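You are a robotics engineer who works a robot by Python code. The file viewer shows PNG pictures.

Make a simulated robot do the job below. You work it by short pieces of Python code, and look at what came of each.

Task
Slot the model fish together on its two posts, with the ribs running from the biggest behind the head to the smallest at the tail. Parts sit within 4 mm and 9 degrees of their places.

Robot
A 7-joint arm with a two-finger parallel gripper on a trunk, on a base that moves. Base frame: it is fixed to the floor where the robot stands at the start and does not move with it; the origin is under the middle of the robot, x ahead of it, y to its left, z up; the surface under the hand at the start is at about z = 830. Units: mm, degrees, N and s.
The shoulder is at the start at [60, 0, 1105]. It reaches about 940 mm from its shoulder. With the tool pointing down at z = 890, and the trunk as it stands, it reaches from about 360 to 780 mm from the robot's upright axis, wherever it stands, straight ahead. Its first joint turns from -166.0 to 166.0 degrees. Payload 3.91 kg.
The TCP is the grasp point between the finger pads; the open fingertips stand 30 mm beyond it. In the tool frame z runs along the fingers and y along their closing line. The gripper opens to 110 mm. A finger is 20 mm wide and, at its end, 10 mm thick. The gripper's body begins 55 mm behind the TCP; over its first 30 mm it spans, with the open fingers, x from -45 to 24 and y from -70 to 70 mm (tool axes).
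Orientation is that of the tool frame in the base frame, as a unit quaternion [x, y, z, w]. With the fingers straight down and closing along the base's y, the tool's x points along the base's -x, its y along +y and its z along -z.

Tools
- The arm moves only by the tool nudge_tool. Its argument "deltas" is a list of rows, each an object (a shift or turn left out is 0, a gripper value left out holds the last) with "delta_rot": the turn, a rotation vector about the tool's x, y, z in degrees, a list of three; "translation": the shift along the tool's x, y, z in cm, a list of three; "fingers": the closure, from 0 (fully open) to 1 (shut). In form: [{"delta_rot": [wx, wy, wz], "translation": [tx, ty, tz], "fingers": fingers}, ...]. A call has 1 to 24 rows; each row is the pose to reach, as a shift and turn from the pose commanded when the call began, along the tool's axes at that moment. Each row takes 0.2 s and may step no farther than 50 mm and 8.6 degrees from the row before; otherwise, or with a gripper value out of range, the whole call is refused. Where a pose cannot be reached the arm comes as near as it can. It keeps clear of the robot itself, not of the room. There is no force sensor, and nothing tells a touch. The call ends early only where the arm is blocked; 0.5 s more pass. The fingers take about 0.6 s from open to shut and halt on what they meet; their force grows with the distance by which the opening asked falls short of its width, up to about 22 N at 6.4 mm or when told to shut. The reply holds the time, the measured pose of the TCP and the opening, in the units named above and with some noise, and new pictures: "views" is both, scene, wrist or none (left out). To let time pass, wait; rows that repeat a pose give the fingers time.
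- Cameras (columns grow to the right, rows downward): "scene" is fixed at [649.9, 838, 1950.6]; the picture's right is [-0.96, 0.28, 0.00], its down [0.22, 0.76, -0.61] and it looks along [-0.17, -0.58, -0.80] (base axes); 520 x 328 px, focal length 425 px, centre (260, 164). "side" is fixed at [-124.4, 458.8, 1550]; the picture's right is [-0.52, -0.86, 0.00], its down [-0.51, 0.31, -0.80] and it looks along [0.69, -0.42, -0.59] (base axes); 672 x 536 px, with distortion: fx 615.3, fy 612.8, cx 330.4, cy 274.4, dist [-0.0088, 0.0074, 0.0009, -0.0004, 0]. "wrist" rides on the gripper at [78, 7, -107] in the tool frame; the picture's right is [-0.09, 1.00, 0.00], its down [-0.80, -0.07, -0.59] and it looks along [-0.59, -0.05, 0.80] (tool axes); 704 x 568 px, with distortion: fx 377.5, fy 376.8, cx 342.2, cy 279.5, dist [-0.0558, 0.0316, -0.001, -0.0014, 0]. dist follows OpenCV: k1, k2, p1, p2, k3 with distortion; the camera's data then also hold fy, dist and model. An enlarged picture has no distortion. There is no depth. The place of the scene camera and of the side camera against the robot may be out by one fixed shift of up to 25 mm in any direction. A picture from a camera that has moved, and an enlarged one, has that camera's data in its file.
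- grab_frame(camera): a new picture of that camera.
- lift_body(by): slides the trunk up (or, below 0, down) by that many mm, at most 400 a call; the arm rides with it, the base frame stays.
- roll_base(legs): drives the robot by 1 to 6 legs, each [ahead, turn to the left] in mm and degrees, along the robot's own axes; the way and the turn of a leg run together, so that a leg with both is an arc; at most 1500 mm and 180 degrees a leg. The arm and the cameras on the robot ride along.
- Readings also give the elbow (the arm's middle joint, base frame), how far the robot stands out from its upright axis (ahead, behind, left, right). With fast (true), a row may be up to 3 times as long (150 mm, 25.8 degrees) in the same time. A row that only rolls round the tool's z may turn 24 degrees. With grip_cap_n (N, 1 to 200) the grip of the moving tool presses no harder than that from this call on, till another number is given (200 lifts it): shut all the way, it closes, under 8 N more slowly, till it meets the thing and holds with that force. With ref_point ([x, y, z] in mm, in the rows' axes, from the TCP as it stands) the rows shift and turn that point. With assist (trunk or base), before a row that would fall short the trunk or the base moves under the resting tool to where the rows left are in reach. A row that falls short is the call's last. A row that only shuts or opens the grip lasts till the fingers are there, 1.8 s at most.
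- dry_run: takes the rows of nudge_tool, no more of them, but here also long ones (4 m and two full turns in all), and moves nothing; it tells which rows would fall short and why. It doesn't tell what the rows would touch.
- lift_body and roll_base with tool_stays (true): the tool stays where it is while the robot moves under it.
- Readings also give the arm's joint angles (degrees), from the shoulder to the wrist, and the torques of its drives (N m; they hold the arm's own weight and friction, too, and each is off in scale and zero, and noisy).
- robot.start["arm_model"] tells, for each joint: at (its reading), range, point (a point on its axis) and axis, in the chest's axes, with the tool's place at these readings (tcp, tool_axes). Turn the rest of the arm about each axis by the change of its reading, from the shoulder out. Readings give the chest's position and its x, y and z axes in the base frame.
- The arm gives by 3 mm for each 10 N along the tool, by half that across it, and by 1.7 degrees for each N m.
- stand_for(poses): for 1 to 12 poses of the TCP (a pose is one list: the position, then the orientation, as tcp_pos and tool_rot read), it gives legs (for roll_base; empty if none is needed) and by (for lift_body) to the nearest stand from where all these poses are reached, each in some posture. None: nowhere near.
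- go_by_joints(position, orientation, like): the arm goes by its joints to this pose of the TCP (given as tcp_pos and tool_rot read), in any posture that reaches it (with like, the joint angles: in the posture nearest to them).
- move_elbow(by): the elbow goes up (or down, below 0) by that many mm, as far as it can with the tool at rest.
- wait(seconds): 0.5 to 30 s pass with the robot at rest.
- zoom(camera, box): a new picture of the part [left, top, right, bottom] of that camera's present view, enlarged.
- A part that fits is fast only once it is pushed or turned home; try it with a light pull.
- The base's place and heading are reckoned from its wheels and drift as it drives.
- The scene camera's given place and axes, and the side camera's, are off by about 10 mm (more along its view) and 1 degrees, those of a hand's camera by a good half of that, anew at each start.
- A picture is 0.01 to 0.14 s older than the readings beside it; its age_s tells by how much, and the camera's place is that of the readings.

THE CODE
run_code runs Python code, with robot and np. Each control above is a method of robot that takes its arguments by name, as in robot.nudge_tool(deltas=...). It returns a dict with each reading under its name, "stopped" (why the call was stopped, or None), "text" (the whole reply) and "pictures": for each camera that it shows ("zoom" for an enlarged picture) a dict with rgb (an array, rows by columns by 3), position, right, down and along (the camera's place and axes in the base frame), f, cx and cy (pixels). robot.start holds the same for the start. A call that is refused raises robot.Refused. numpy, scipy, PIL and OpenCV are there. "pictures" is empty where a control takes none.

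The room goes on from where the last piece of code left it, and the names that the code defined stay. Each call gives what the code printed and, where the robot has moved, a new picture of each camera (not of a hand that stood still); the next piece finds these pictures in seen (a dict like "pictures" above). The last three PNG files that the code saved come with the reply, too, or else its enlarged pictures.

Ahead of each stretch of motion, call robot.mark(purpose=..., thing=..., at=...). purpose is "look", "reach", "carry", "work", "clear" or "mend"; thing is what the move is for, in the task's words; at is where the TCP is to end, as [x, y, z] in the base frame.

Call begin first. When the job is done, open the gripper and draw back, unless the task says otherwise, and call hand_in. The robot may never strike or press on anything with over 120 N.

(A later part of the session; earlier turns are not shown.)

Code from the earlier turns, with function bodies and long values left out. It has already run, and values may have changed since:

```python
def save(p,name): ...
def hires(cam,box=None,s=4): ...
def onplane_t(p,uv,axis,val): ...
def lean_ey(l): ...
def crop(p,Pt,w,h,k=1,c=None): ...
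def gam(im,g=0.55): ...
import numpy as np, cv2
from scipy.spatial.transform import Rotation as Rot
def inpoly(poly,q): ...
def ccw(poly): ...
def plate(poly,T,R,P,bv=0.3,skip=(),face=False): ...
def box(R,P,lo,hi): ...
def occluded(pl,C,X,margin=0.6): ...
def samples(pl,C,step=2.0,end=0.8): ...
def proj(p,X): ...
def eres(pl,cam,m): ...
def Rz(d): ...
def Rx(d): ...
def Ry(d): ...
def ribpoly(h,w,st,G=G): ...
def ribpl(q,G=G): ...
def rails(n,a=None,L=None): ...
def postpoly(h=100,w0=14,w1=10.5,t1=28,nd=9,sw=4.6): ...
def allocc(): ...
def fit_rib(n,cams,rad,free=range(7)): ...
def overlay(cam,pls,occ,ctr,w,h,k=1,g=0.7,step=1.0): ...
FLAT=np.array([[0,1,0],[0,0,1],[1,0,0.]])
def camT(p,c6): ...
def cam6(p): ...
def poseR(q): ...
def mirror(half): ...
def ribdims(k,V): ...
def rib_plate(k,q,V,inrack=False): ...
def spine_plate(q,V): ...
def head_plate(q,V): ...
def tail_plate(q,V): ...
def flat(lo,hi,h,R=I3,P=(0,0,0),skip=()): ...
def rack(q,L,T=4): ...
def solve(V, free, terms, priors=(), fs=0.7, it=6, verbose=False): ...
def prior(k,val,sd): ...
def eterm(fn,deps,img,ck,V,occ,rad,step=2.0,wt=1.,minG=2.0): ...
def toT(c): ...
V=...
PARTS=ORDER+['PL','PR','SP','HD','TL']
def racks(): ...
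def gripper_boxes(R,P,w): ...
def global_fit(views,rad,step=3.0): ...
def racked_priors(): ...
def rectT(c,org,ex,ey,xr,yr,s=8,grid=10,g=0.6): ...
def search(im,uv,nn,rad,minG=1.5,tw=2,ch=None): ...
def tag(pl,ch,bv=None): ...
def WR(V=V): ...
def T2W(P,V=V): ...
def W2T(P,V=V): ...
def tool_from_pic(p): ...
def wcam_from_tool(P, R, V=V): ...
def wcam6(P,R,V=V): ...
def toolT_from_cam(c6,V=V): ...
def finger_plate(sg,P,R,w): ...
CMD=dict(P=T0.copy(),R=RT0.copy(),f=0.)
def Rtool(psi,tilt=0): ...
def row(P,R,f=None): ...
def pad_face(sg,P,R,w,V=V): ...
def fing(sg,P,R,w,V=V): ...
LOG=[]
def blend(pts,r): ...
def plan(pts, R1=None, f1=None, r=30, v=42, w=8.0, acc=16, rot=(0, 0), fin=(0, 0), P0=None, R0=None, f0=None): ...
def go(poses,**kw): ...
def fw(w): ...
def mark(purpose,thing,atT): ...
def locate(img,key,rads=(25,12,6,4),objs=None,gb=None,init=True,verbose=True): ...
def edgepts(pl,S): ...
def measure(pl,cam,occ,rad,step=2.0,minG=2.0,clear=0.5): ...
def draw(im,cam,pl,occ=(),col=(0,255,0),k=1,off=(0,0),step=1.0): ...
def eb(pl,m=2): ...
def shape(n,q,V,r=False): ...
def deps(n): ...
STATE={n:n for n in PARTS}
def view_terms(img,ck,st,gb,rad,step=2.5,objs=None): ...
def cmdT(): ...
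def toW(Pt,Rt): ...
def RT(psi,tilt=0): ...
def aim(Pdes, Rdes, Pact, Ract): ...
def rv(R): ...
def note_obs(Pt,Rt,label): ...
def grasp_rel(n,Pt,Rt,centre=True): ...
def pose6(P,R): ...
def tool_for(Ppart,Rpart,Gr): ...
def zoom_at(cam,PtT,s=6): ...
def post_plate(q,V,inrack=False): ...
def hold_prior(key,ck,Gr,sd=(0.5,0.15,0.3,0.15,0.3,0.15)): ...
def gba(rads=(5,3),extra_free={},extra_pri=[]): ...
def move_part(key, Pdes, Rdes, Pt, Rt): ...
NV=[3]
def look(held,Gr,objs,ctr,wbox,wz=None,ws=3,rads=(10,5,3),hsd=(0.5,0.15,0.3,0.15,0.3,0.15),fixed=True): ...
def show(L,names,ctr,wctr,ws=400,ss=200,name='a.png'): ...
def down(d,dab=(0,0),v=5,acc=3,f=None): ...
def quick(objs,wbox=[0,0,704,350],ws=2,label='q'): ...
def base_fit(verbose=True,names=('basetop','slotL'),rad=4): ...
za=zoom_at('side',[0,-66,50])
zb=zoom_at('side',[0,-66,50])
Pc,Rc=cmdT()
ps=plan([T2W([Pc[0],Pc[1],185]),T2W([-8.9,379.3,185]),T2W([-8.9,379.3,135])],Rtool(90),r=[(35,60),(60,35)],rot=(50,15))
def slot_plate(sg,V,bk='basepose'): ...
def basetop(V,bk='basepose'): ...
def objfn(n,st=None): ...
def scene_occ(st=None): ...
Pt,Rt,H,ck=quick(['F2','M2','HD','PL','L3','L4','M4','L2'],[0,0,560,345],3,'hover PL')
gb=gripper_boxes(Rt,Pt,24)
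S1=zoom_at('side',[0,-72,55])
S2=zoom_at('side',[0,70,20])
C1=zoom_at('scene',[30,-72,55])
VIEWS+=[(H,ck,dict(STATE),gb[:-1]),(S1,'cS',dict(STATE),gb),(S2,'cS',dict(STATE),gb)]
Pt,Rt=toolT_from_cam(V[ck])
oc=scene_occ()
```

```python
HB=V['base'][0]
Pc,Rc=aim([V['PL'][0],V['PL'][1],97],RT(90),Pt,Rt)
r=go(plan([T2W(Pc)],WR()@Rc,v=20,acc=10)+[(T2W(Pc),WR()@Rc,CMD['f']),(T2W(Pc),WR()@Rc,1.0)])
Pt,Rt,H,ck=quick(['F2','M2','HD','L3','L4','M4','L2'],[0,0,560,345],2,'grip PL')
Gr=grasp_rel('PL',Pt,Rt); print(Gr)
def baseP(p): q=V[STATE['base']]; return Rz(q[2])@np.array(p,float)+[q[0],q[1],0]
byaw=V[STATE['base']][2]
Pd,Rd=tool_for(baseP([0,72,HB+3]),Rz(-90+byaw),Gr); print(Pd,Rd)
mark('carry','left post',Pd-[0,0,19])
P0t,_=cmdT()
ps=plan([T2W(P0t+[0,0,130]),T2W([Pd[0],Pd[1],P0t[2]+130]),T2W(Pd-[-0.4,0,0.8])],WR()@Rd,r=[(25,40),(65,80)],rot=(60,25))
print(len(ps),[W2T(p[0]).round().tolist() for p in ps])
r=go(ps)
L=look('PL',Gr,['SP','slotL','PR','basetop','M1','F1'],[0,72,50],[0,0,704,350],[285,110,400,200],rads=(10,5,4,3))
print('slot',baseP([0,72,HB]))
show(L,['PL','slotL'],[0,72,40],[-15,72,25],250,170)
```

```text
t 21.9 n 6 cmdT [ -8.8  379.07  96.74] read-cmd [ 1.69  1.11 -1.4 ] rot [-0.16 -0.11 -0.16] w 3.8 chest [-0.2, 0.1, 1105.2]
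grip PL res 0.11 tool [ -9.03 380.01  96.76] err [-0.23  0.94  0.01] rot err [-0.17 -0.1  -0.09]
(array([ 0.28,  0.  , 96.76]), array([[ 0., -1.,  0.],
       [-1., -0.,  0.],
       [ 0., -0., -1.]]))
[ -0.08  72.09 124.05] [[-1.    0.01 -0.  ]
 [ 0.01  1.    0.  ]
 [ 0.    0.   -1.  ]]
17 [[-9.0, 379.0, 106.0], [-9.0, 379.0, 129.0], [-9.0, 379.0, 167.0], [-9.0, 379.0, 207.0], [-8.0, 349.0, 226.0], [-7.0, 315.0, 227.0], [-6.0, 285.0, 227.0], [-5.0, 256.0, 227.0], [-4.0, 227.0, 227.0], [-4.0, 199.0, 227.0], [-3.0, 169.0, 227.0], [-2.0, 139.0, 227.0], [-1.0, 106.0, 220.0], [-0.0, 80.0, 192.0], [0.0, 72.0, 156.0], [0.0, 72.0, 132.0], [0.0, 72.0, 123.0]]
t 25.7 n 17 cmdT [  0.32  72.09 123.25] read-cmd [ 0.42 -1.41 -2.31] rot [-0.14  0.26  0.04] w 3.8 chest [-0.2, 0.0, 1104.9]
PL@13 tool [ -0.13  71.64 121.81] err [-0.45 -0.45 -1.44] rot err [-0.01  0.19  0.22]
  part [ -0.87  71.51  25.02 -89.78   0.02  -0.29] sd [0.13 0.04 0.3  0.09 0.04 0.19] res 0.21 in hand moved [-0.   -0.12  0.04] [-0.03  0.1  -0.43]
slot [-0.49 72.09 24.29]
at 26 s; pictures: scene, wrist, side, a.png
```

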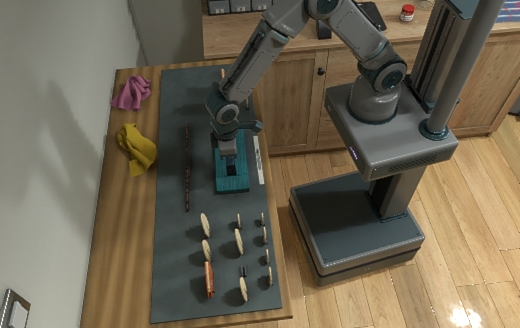

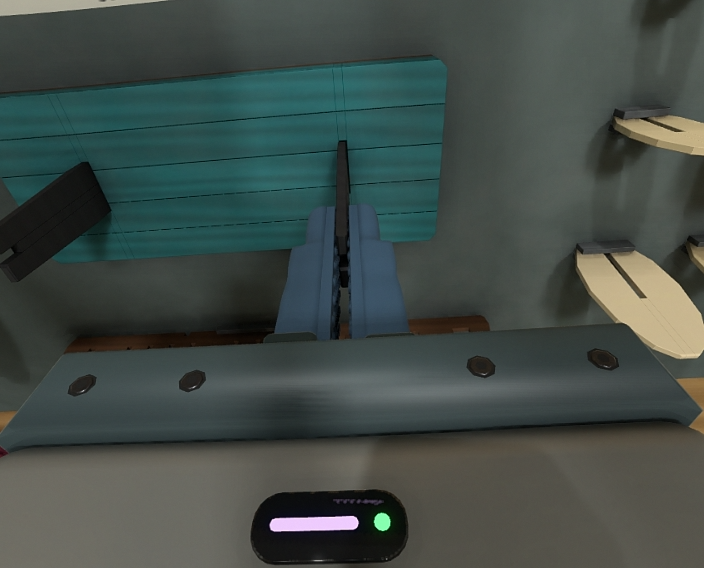

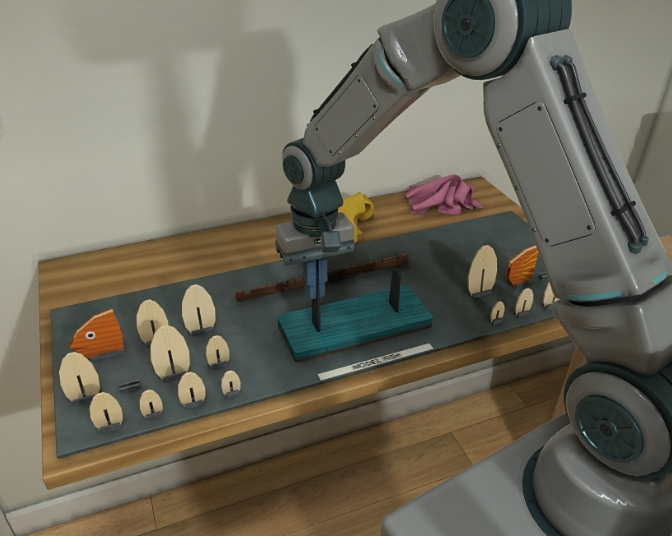

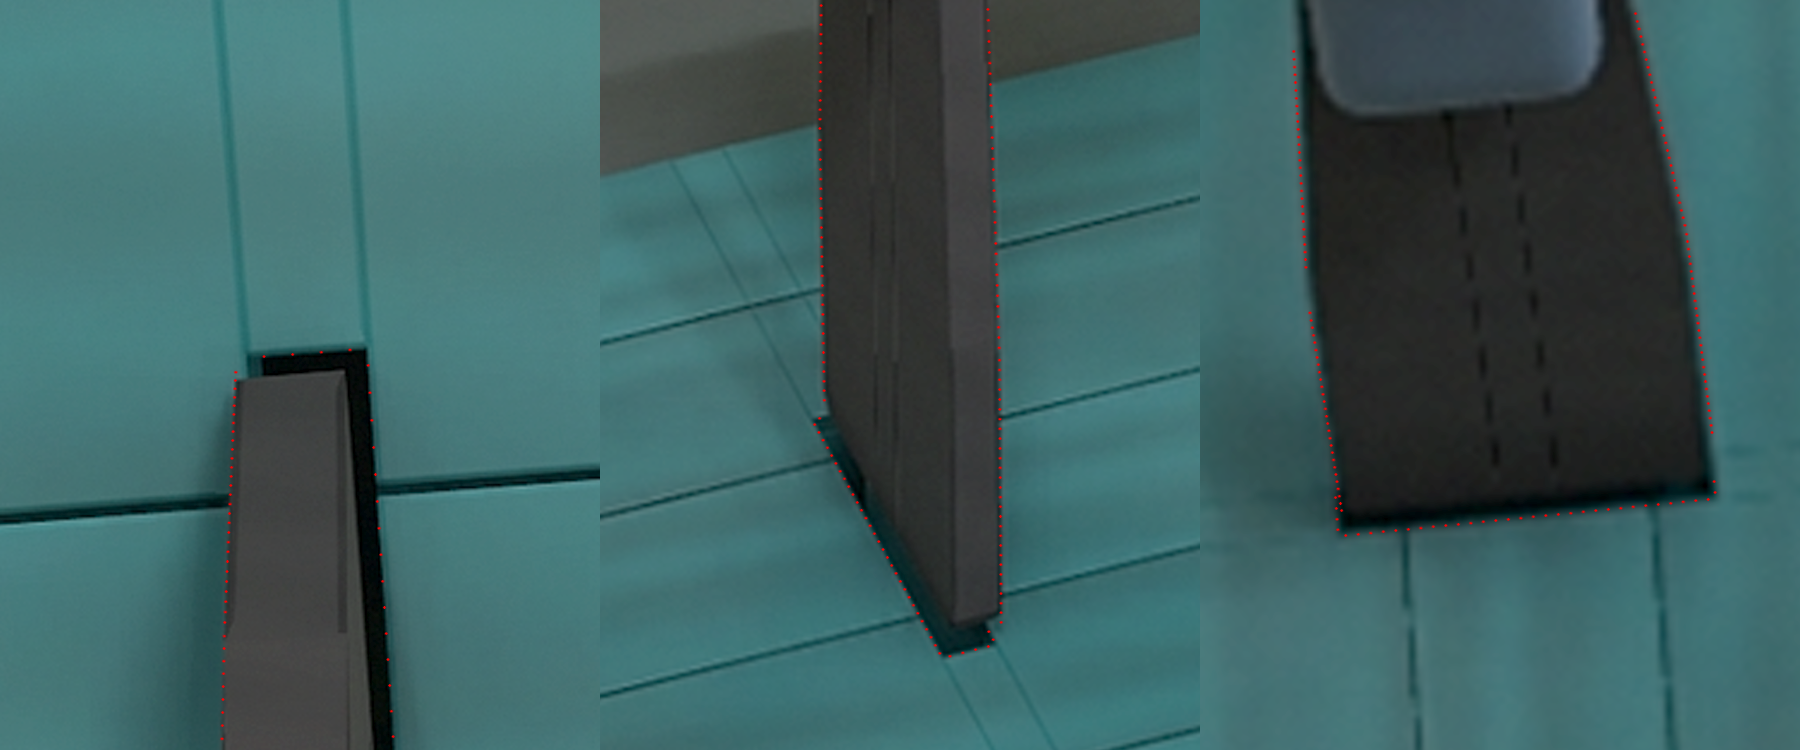

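```python
def load(r): return r['joint torques'][1]
def zerr(r): return ((np.array(r['tcp_pos'])-CMD['P'])@WR())[2]
def slide(Pc,Rc,ds,f=None):
    r=go([(T2W(Pc-[0,0,d]),WR()@Rc,CMD['f']) for d in ds]); print('   j2',load(r),'j4',r['joint torques'][3],'zerr %.1f'%zerr(r)); return r
t0=load(LOG[-1]['r']); print(t0)
q=V[L['key']]
Pd,Rd=move_part(L['key'],np.r_[baseP([0,72.04,0])[:2],q[2]],Rz(-90+byaw),L['Pt'],L['Rt'])
Pc,Rc=aim(Pd,Rd,L['Pt'],L['Rt']); Pc[2]=Pd[2]      # depth from here on is counted without the passing height error
r=slide(Pc,Rc,[-1.4,0,2,4.5,7.5])
assert zerr(r)<2.8 and load(r)-t0<3
mark('work','left post',Pc-[0,0,q[2]-8.2])
seat=q[2]-8.2
r=slide(Pc,Rc,[11,14.5,seat,seat+1.8])
Pt,Rt,H,ck=quick(['SP','PR','M1','F1','label']); print('post bottom',Pt+Rt@L['G'][0])
base_fit(names=('basetop',))
```

```text
-18.84
t 27.0 n 5 cmdT [  0.2   72.74 114.31] read-cmd [ 0.76 -1.01  0.93] rot [-0.2   0.08 -0.12] w 3.8 chest [-0.2, 0.0, 1104.9]
   j2 -18.85 j4 -6.06 zerr 0.9
t 28.0 n 4 cmdT [  0.2   72.74 103.19] read-cmd [ 0.61 -0.73  1.35] rot [-0.2   0.08 -0.12] w 3.8 chest [-0.4, -0.1, 1104.9]
   j2 -17.11 j4 -5.46 zerr 1.3
q res 0.23 tool [ -1.15  72.27 104.94] err [-1.35 -0.47  1.74] rot err [-0.07 -0.41 -0.05]
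post bottom [-0.38 72.    8.15]
base [0. 0. 0.] 0.2654255767766658
at 28 s; pictures: scene, wrist, side, 253_zoom.png, 254_zoom.png, 255_zoom.png
```

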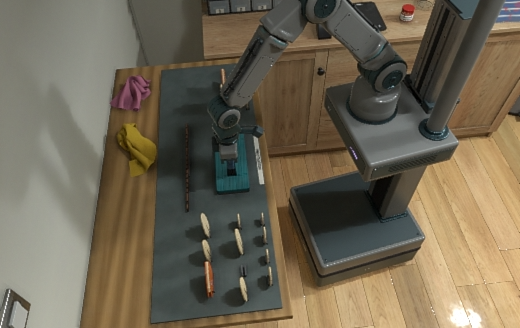

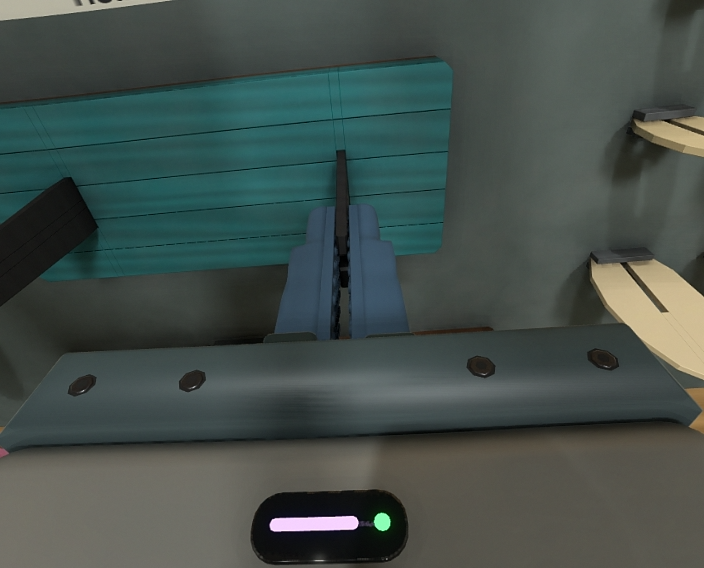

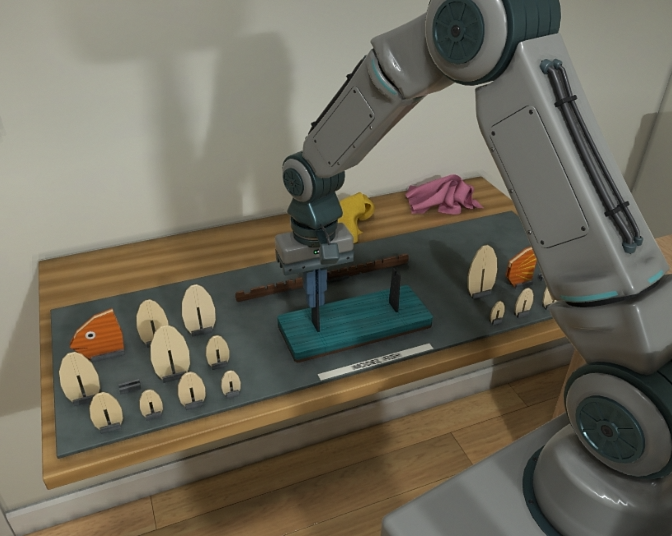

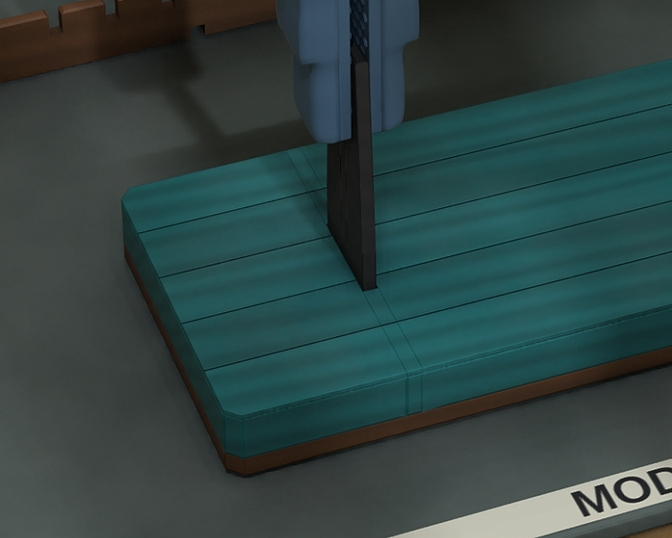

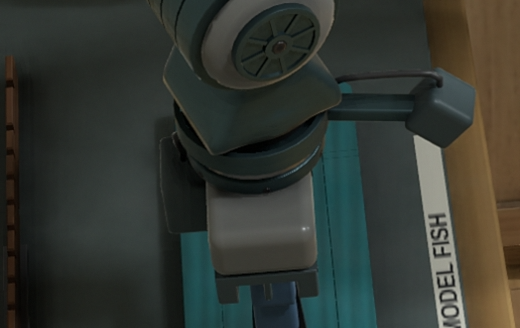

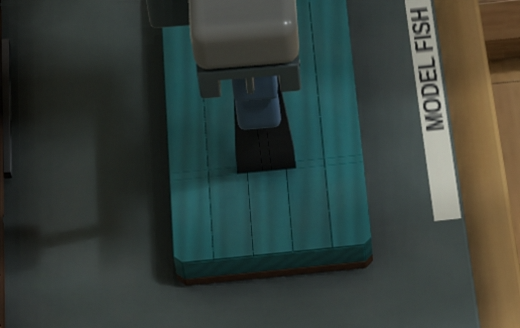

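```python
V['PL@p']=np.array([-0.45,72.05,8.2,-90.4,0,0]); STATE['PL']='PL@p'
mark('clear','left post',[0,72,150])
Pc,Rc=cmdT()
r=go([(T2W(Pc+[0,0,1.2]),CMD['R'],fw(24))])
mark('reach','spine',[140.1,0,39])
Pc,Rc=cmdT()
ps=plan([T2W([Pc[0],Pc[1],165]),T2W([140.4,0,165]),T2W([140.4,0,39.3])],Rtool(90),r=[(22,35),(70,70)],rot=(38,45))
print(len(ps),[W2T(p[0]).round().tolist() for p in ps])
r=go(ps)
Pt,Rt,H,ck=quick(['SP','PL','PR','basetop','F1','M1','M2','F2'],[0,0,704,345],3,'at spine')
gb=gripper_boxes(Rt,Pt,24)
S1=zoom_at('side',[0,-72,55]); S2=zoom_at('side',[0,70,55]); C1=zoom_at('scene',[0,-72,55]); C2=zoom_at('scene',[0,72,55])
oc=scene_occ()
save(overlay(camT(H,V[ck]),oc[:19]+oc[-1:],oc+gb[:-1],[120,0,30],2000,1000,0.8),'a.png')
save(np.hstack([overlay(camT(s,V[k]),oc[:19],oc,[0,b,60],w,w*1.5,450/w) for s,k,b,w in[(S1,'cS',-72,250),(S2,'cS',72,250),(C1,'cC',-72,125),(C2,'cC',72,125)]]),'b.png')
```

```text
t 28.6 n 1 cmdT [  0.2   72.74 104.39] read-cmd [ 0.58 -0.53  0.05] rot [-0.2   0.08 -0.12] w 23.9 chest [-0.3, 0.0, 1104.8]
16 [[0.0, 73.0, 113.0], [0.0, 73.0, 138.0], [12.0, 67.0, 162.0], [31.0, 57.0, 165.0], [47.0, 48.0, 165.0], [62.0, 41.0, 165.0], [76.0, 33.0, 165.0], [90.0, 26.0, 164.0], [104.0, 19.0, 161.0], [117.0, 12.0, 155.0], [128.0, 6.0, 143.0], [136.0, 2.0, 127.0], [140.0, 0.0, 105.0], [140.0, 0.0, 73.0], [140.0, 0.0, 48.0], [140.0, 0.0, 39.0]]
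t 32.4 n 16 cmdT [140.4   0.   39.3] read-cmd [ 1.52 -0.27 -0.86] rot [-0.1   0.24  0.33] w 23.9 chest [0.6, 0.0, 1106.0]
at spine res 0.11 tool [139.78   0.14  41.28] err [-0.62  0.14  1.98] rot err [-0.17 -0.94  0.23]
at 32 s; pictures: scene, wrist, side, a.png, b.png
```

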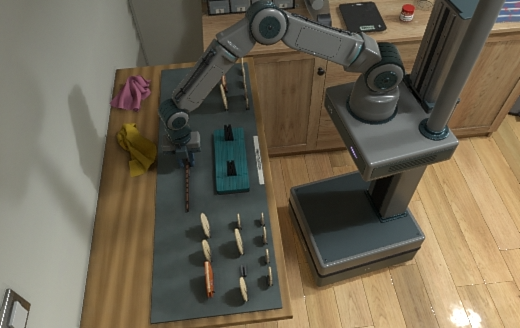

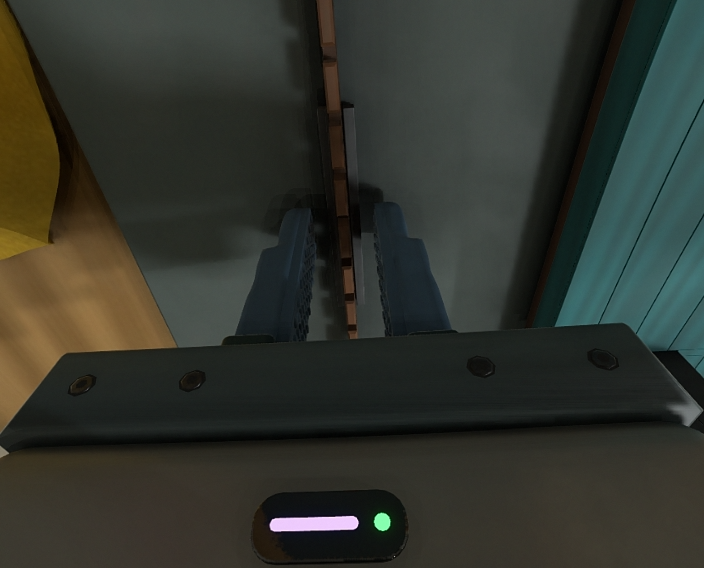

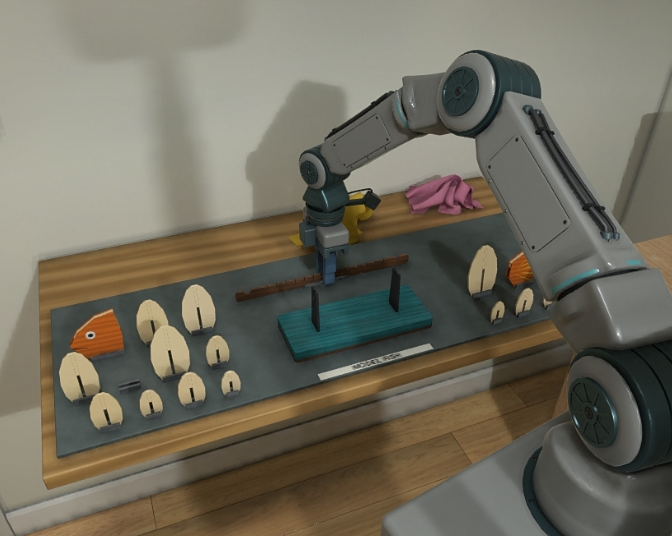

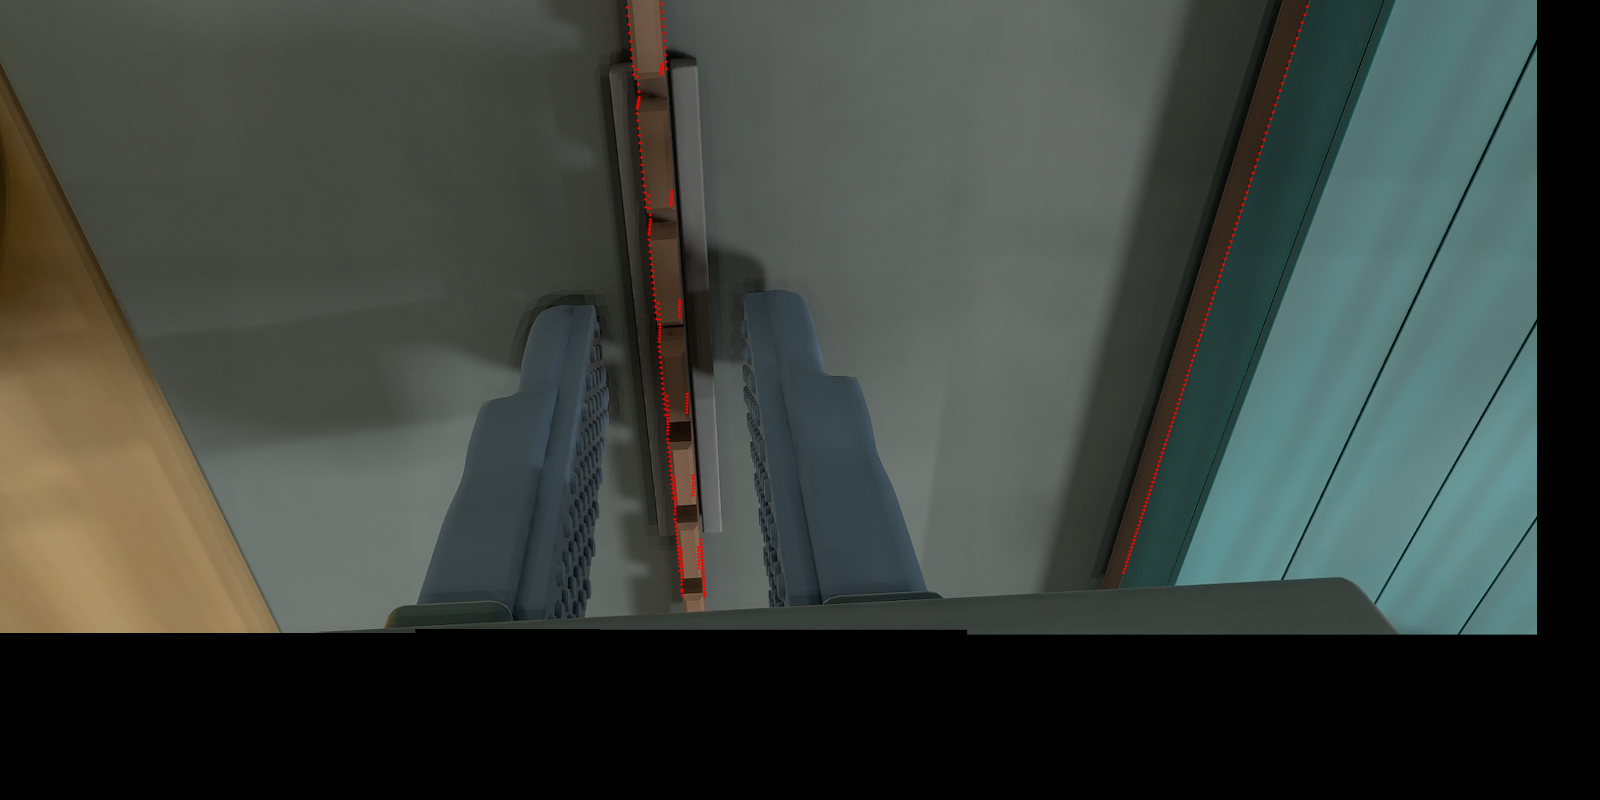

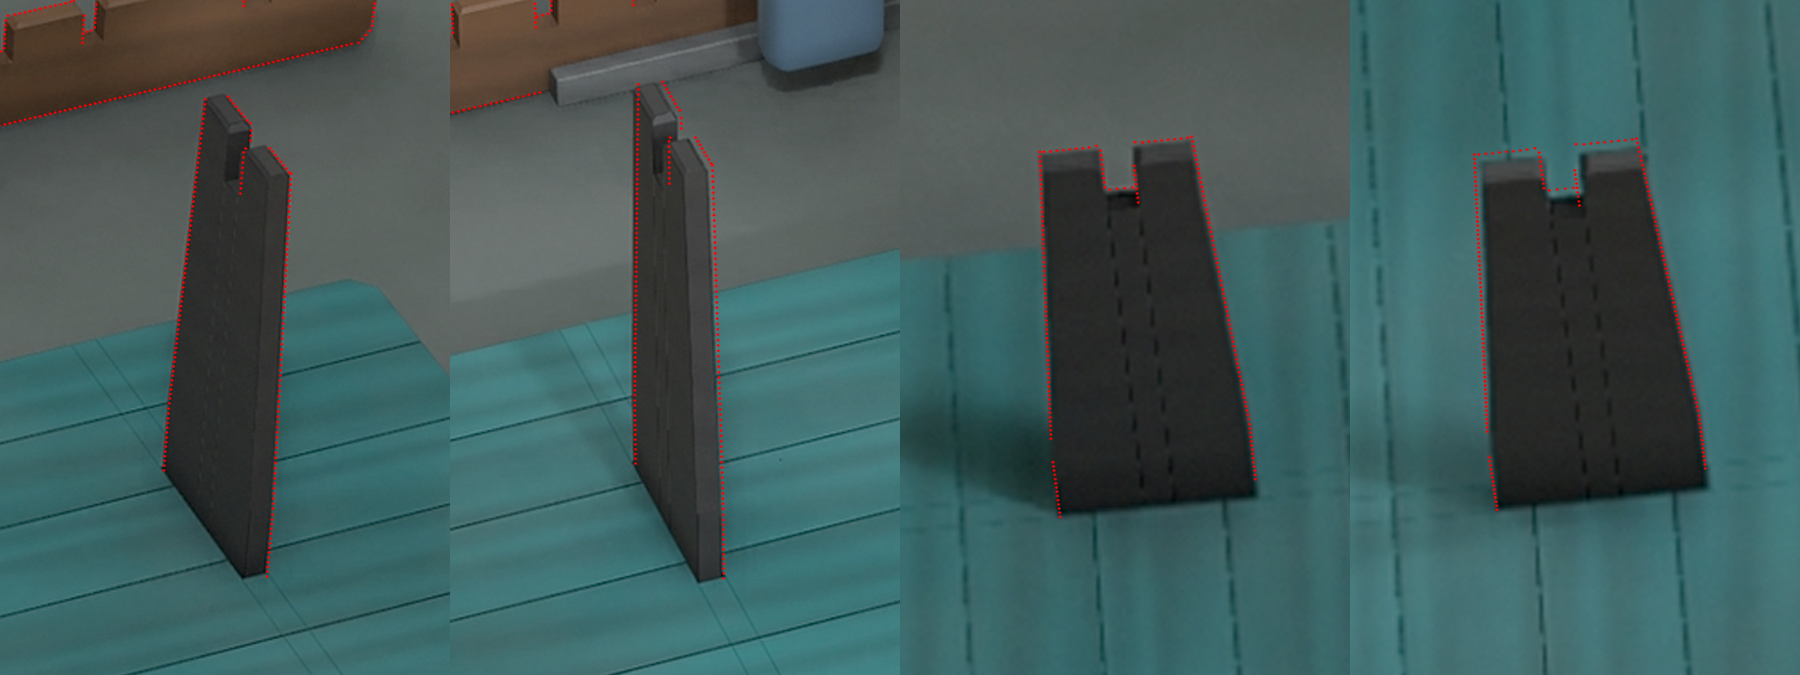

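```python
BIAS=np.array([-1.3,0.65,0.6])
def read_pose(r=None):
    r=r or LOG[-1]['r']; return W2T(r['tcp_pos'])+BIAS,WR().T@Rot.from_quat(r['tool_rot']).as_matrix()
def read_prior(ck,sp=0.55,sr=0.1):
    P0,R0=read_pose()
    def f(V):
        Pt,Rt=toolT_from_cam(V[ck],V); return np.r_[(Pt-P0)/sp,rv(Rt@R0.T)/sr]
    return (f,{ck})
def quick(objs,wbox=[0,0,704,350],ws=2,label='q',H=None,rads=(14,7,4,3),width=None):
    NV[0]+=1; ck='cW%d'%NV[0]; H=H or hires('wrist',wbox,ws); V[ck]=wcam6(*toW(*read_pose()))
    width=width or LOG[-1]['r']['grip_width']
    for rad in rads:
        Pt,Rt=toolT_from_cam(V[ck]); gb=gripper_boxes(Rt,Pt,width)
        e,sd=solve(V,{ck:None},view_terms(H,ck,STATE,gb[:-1],rad,2,objs),[read_prior(ck,0.3,0.05)],fs=max(0.5,rad/5),it=3)
    Pt,Rt=toolT_from_cam(V[ck]); note_obs(Pt,Rt,label+' res %.2f'%e); return Pt,Rt,H,ck
for rad in (6,4,3):
    terms=sum([view_terms(i,k,STATE,gb,rad,1.2,['PL','PR','basetop']) for i,k in[(S1,'cS'),(S2,'cS'),(C1,'cC'),(C2,'cC')]],[])
    e,sd=solve(V,{'PL@p':None,'PR@p':None,'bp1':None},terms,[prior('PL@p',[-0.5,72.1,8.2,-90.4,0,0],[.3,.3,.3,.4,1,1]),prior('PR@p',[-1.55,-71.95,8.2,89.6,0,0],[.3,.3,.3,.4,1,1])])
def ptop(n,t=94): q=V[STATE[n]]; return q[:3]+poseR(q)@[0,0,t]
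print(e,V['bp1'],V['PL@p'],V['PR@p'],ptop('PL'),ptop('PR'))
r=go([(CMD['P'],CMD['R'],1.0)])
Pt,Rt,H,ck=quick(['SP','basetop'],[120,0,704,345],3,'grip spine')
S3=zoom_at('side',[140,0,25])
fp=[pad_face(s,Pt,Rt,3.8) for s in(-1,1)]
save(overlay(camT(S3,V['cS']),[objfn('SP')[0](V)]+fp,[],[140,0,25],500,350,2.5),'a.png')
```

```text
0.14188379197586454 [-1.16  0.33 -0.41] [ -0.47  72.21   8.04 -90.1   -0.5    0.37] [ -1.5  -71.87   8.12  90.21   0.28  -0.37] [ -1.07  73.04 102.03] [ -2.11 -71.41 102.11]
t 33.0 n 1 cmdT [140.4   0.   39.3] read-cmd [ 1.6  -0.15 -0.86] rot [-0.1   0.24  0.33] w 3.5 chest [0.6, 0.0, 1105.9]
grip spine res 0.11 tool [139.86   0.36  38.67] err [-0.54  0.36 -0.63] rot err [-0.12  0.24  0.23]
at 33 s; pictures: scene, wrist, side, a.png
```

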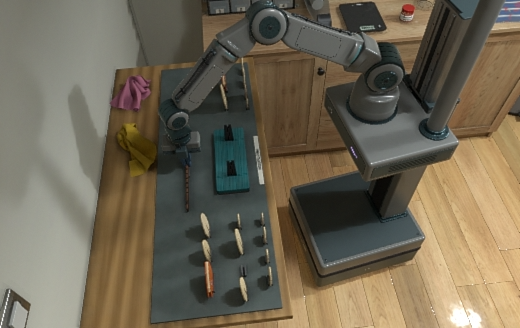

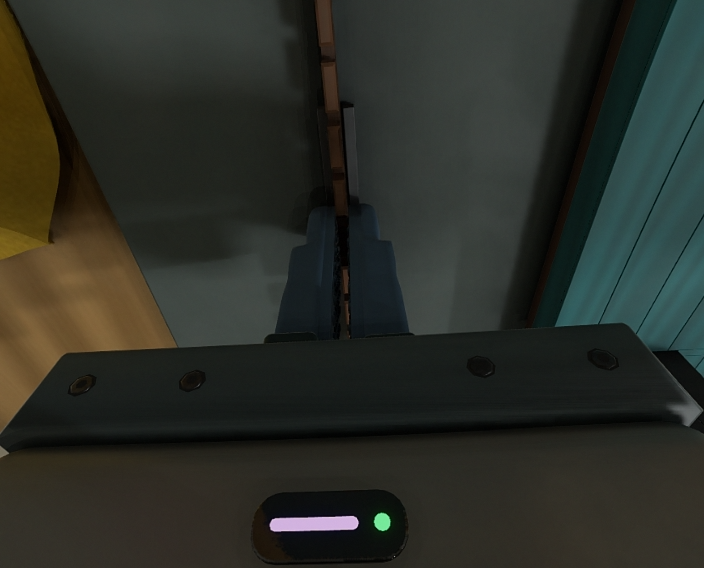

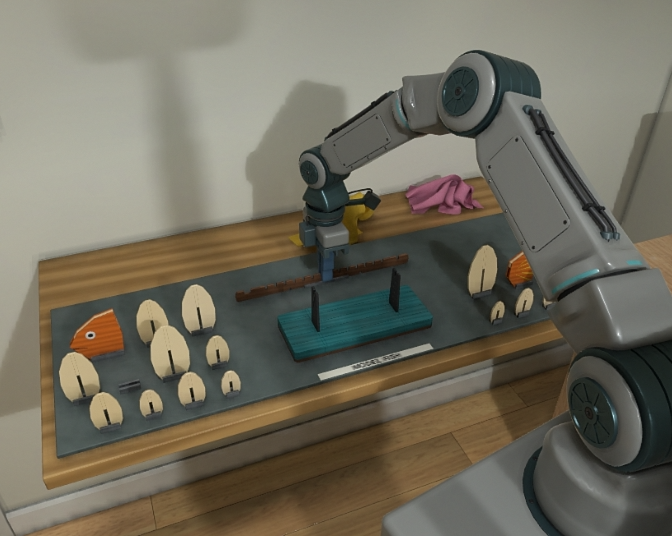

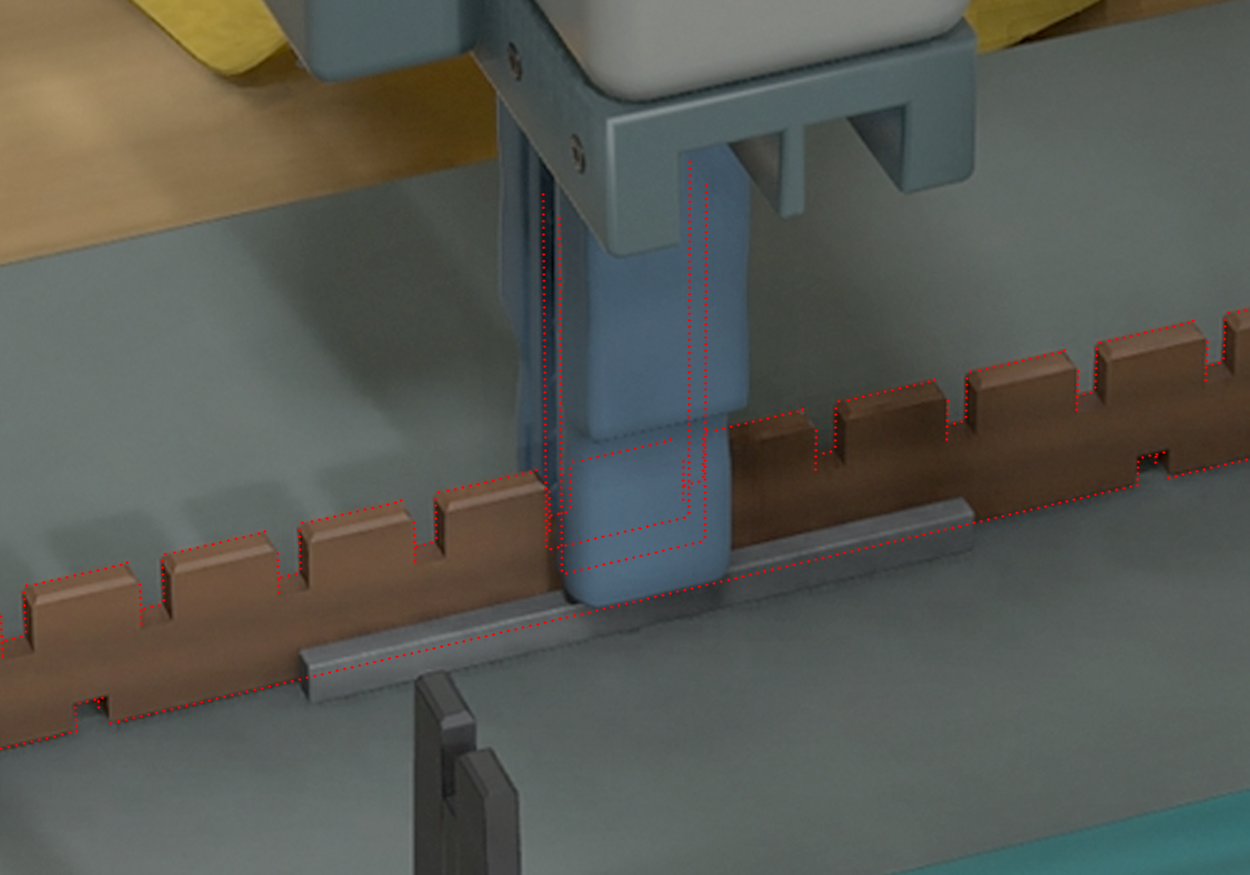

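```python
Gr=grasp_rel('SP',Pt,Rt); print(Gr)
pl_,pr_=ptop('PL',88),ptop('PR',88); ctr=(pl_+pr_)/2; syaw=np.degrees(np.arctan2(-(pl_-pr_)[0],(pl_-pr_)[1])); print(ctr,syaw)
Pd,Rd=tool_for([ctr[0],ctr[1],105.5],Rz(syaw),Gr); print(Pd)
mark('carry','spine',Pd-[0,0,18])
P0t,_=cmdT()
ps=plan([T2W([P0t[0],P0t[1],172]),T2W([Pd[0],Pd[1],172]),T2W(Pd+[0.4,-0.3,0])],WR()@Rd,r=[(80,60),(40,22)],rot=(30,10),v=32,acc=10)
print(len(ps),[W2T(p[0]).round().tolist() for p in ps])
r=go(ps)
def look(held,Gr,objs,ctrs,wbox,wz=None,ws=3,rads=(10,5,4,3),hsd=(0.5,0.15,0.3,0.15,0.3,0.3),also={},alsopri=[]):
    NV[0]+=1; ck='cW%d'%NV[0]; key=held+'@%d'%NV[0]
    H=hires('wrist',wbox,ws); imgs=[(H,ck)]
    if wz: imgs.append((hires('wrist',wz,6),ck))
    for cam,c in ctrs: imgs.append((zoom_at(cam,c),{'side':'cS','scene':'cC'}[cam]))
    Pt,Rt=read_pose(); V[ck]=wcam6(*toW(Pt,Rt)); rp=read_prior(ck,0.3,0.05)
    STATE[held]=key; V[key]=pose6(Pt+Rt@Gr[0],Rt@Gr[1])
    for i,rad in enumerate((14,)+tuple(rads)):
        Pt,Rt=toolT_from_cam(V[ck]); gb=gripper_boxes(Rt,Pt,4 if held not in('HD','TL') else 11)
        if i<2:
            terms=view_terms(H,ck,STATE,gb[:-1],rad,2,objs)
            e,sd=solve(V,{ck:None},terms,[rp],fs=max(0.5,rad/5),it=3)
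            Pt,Rt=toolT_from_cam(V[ck]); V[key]=pose6(Pt+Rt@Gr[0],Rt@Gr[1]); continue
        terms=[]
        for img,k in imgs: terms+=view_terms(img,k,STATE,gb[:-1] if k==ck else gb,rad*(img['f']/H['f'] if k==ck else 1),1.5,objs+[held])
        e,sd=solve(V,dict({ck:None,key:None},**also),terms,[rp,hold_prior(key,ck,Gr,hsd)]+alsopri,fs=max(0.5,rad/5),it=3)
    Pt,Rt=toolT_from_cam(V[ck]); note_obs(Pt,Rt,key)
    G2=((V[key][:3]-Pt)@Rt,Rt.T@poseR(V[key]))
    print('  part',V[key],'sd',np.array([sd[(key,i)] for i in range(6)]),'res',round(e,2),'in hand moved',G2[0]-Gr[0],rv(G2[1]@Gr[1].T))
    return dict(ck=ck,key=key,imgs=imgs,Pt=Pt,Rt=Rt,G=G2,gb=gb,st=dict(STATE))
L=look('SP',Gr,['PL','PR','basetop'],[('side',[0,72,95]),('side',[0,-72,95]),('scene',[0,90,95])],[150,0,560,345],[270,0,385,90],hsd=(0.5,0.15,0.5,0.3,0.5,0.3))
def panel(L,items,names,name='a.png',size=(450,560),g=0.6):
    oc=scene_occ(L['st'])+L['gb'][:-1]; pls=[objfn(n,L['st'])[0](V) for n in names]; ims=[]
    for i,c,w in items:
        img,k=L['imgs'][i]; ims.append(cv2.resize(overlay(camT(img,V[k]),pls,oc,c,w,w*size[1]/size[0],size[0]/w,g),size))
    save(np.hstack(ims),name)
def sp_pt(key,s,t=0): q=V[key]; return q[:3]+poseR(q)@[0,s,t]
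print('notch L',sp_pt(L['key'],72),ptop('PL',88),'notch R',sp_pt(L['key'],-72),ptop('PR',88))
panel(L,[(1,[-2,-68,102],480),(2,[0,72,103],140),(3,[0,-72,103],140),(4,[0,72,103],80)],['SP','PL','PR'])
```

```text
(array([ 0.28,  0.  , 38.65]), array([[ 0., -1.,  0.],
       [-1., -0.,  0.],
       [ 0., -0., -1.]]))
[-1.55  0.77 96.07] -0.41415980520050927
[ -1.55   1.12 144.15]
12 [[140.0, 0.0, 45.0], [140.0, 0.0, 59.0], [140.0, -0.0, 82.0], [139.0, 0.0, 112.0], [132.0, 0.0, 141.0], [113.0, 0.0, 164.0], [84.0, 0.0, 172.0], [54.0, 1.0, 172.0], [24.0, 1.0, 171.0], [3.0, 1.0, 163.0], [-1.0, 1.0, 149.0], [-1.0, 1.0, 144.0]]
t 35.9 n 12 cmdT [ -1.15   0.82 144.15] read-cmd [ 0.87 -0.45 -1.41] rot [-0.07  0.15  0.1 ] w 3.5 chest [0.5, 0.0, 1105.9]
SP@17 tool [ -1.24   2.33 144.71] err [-0.1   1.5   0.56] rot err [-0.01  0.05  0.22]
  part [ -1.49   1.31 106.75  -0.22   0.77   0.02] sd [0.04 0.03 0.04 0.02 0.06 0.02] res 0.18 in hand moved [ 0.66  0.21 -0.69] [-0.72 -0.03  0.02]
notch L [ -1.21  73.31 106.78] [-1.03 72.98 96.03] notch R [ -1.77 -70.69 106.72] [ -2.07 -71.44  96.11]
at 36 s; pictures: scene, wrist, side, a.png
```

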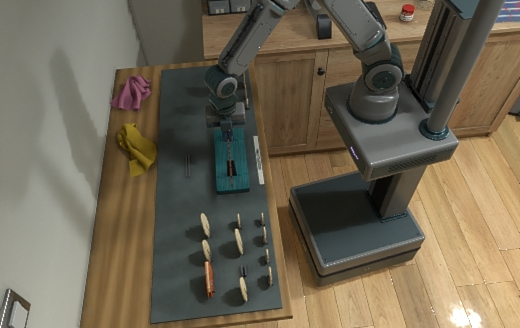

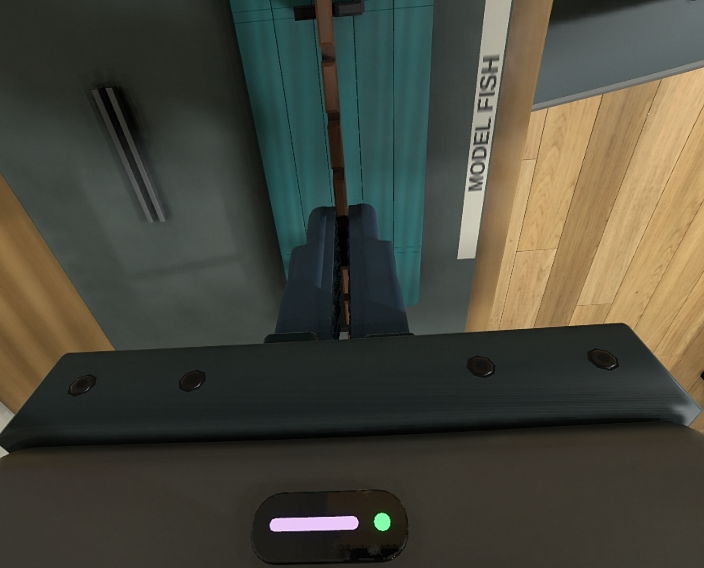

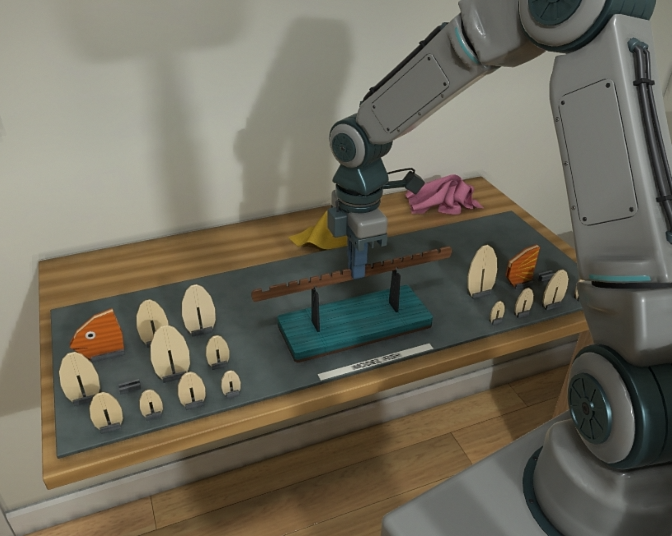

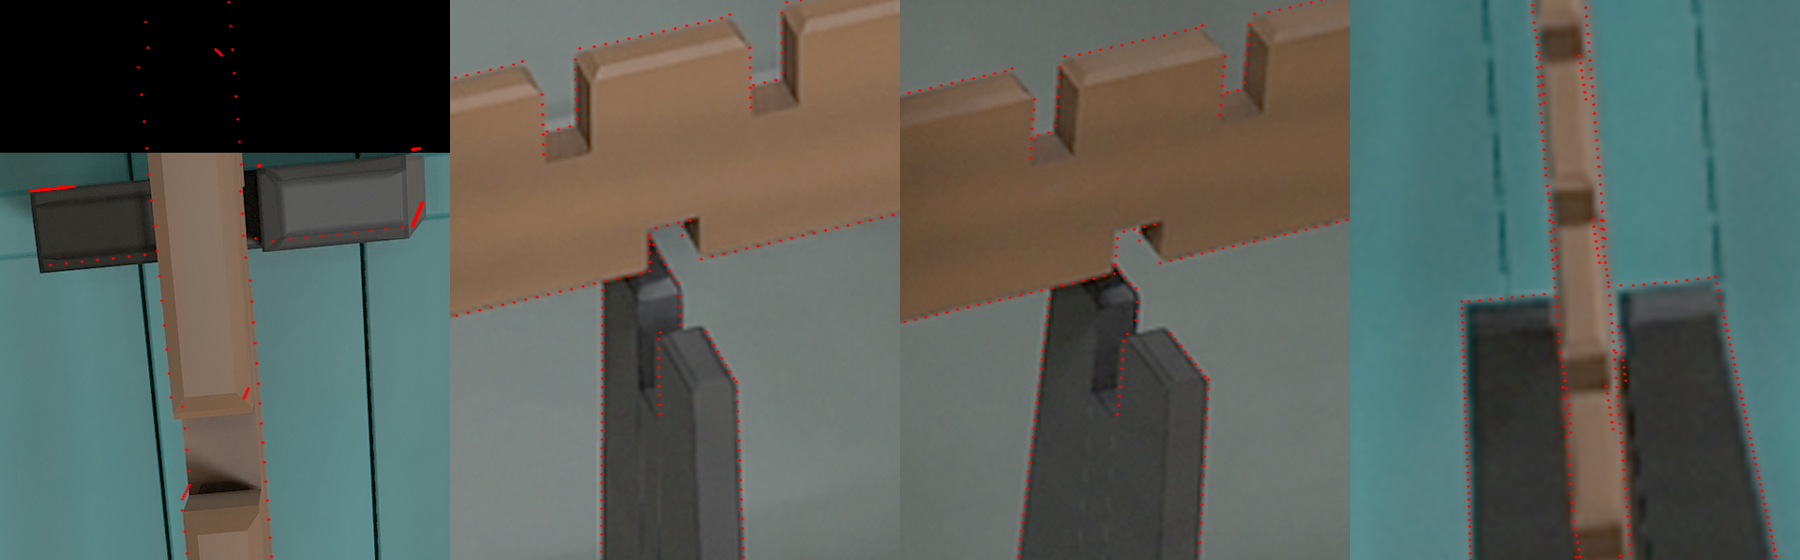

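```python
t0=load(LOG[-1]['r']); q=V[L['key']].copy(); V[L['key']][4]=0.1; V[L['key']][0]+=0.1
Pd,Rd=move_part(L['key'],[ctr[0],ctr[1],q[2]],Rz(syaw),L['Pt'],L['Rt'])
Pc,Rc=aim(Pd,Rd,L['Pt'],L['Rt']); Pc[2]=Pd[2]
r=slide(Pc,Rc,[1.5,3.5,6,9,11.5]); print(t0)
Gr=((V[L['key']][:3]-L['Pt'])@L['Rt'],Gr[1])
L=look('SP',Gr,['PL','PR','basetop','label'],[('side',[0,72,95]),('side',[0,-72,95]),('scene',[0,90,95])],[150,0,560,345],[270,0,385,90],hsd=(0.5,0.15,0.5,0.3,0.5,0.3),also={'PL@p':[4,5],'PR@p':[4,5]},alsopri=[prior('PL@p',V['PL@p'],.5),prior('PR@p',V['PR@p'],.5)])
print('notch L',sp_pt(L['key'],72),ptop('PL',84),'notch R',sp_pt(L['key'],-72),ptop('PR',84))
panel(L,[(1,[-2,-68,102],480),(2,[0,72,100],140),(3,[0,-72,100],140),(4,[0,72,100],80)],['SP','PL','PR'])
```

```text
t 37.2 n 5 cmdT [ -1.37   0.31 133.21] read-cmd [ 1.64 -0.75 -0.67] rot [-0.04  0.25 -0.28] w 3.5 chest [0.6, 0.0, 1105.9]
   j2 -17.98 j4 -5.68 zerr -0.7
-17.26
SP@18 tool [ -1.38   1.52 131.94] err [-0.01  1.21 -1.27] rot err [-0.04  0.15 -0.12]
  part [-1.63  0.85 94.77 -0.74  0.69  0.03] sd [0.04 0.03 0.04 0.02 0.06 0.02] res 0.21 in hand moved [-0.38  0.1  -0.79] [-0.64 -0.09  0.01]
notch L [-0.7  72.84 94.81] [-0.9  72.53 92.03] notch R [ -2.56 -71.15  94.73] [ -2.29 -71.53  92.11]
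at 37 s; pictures: scene, wrist, side, a.png
```

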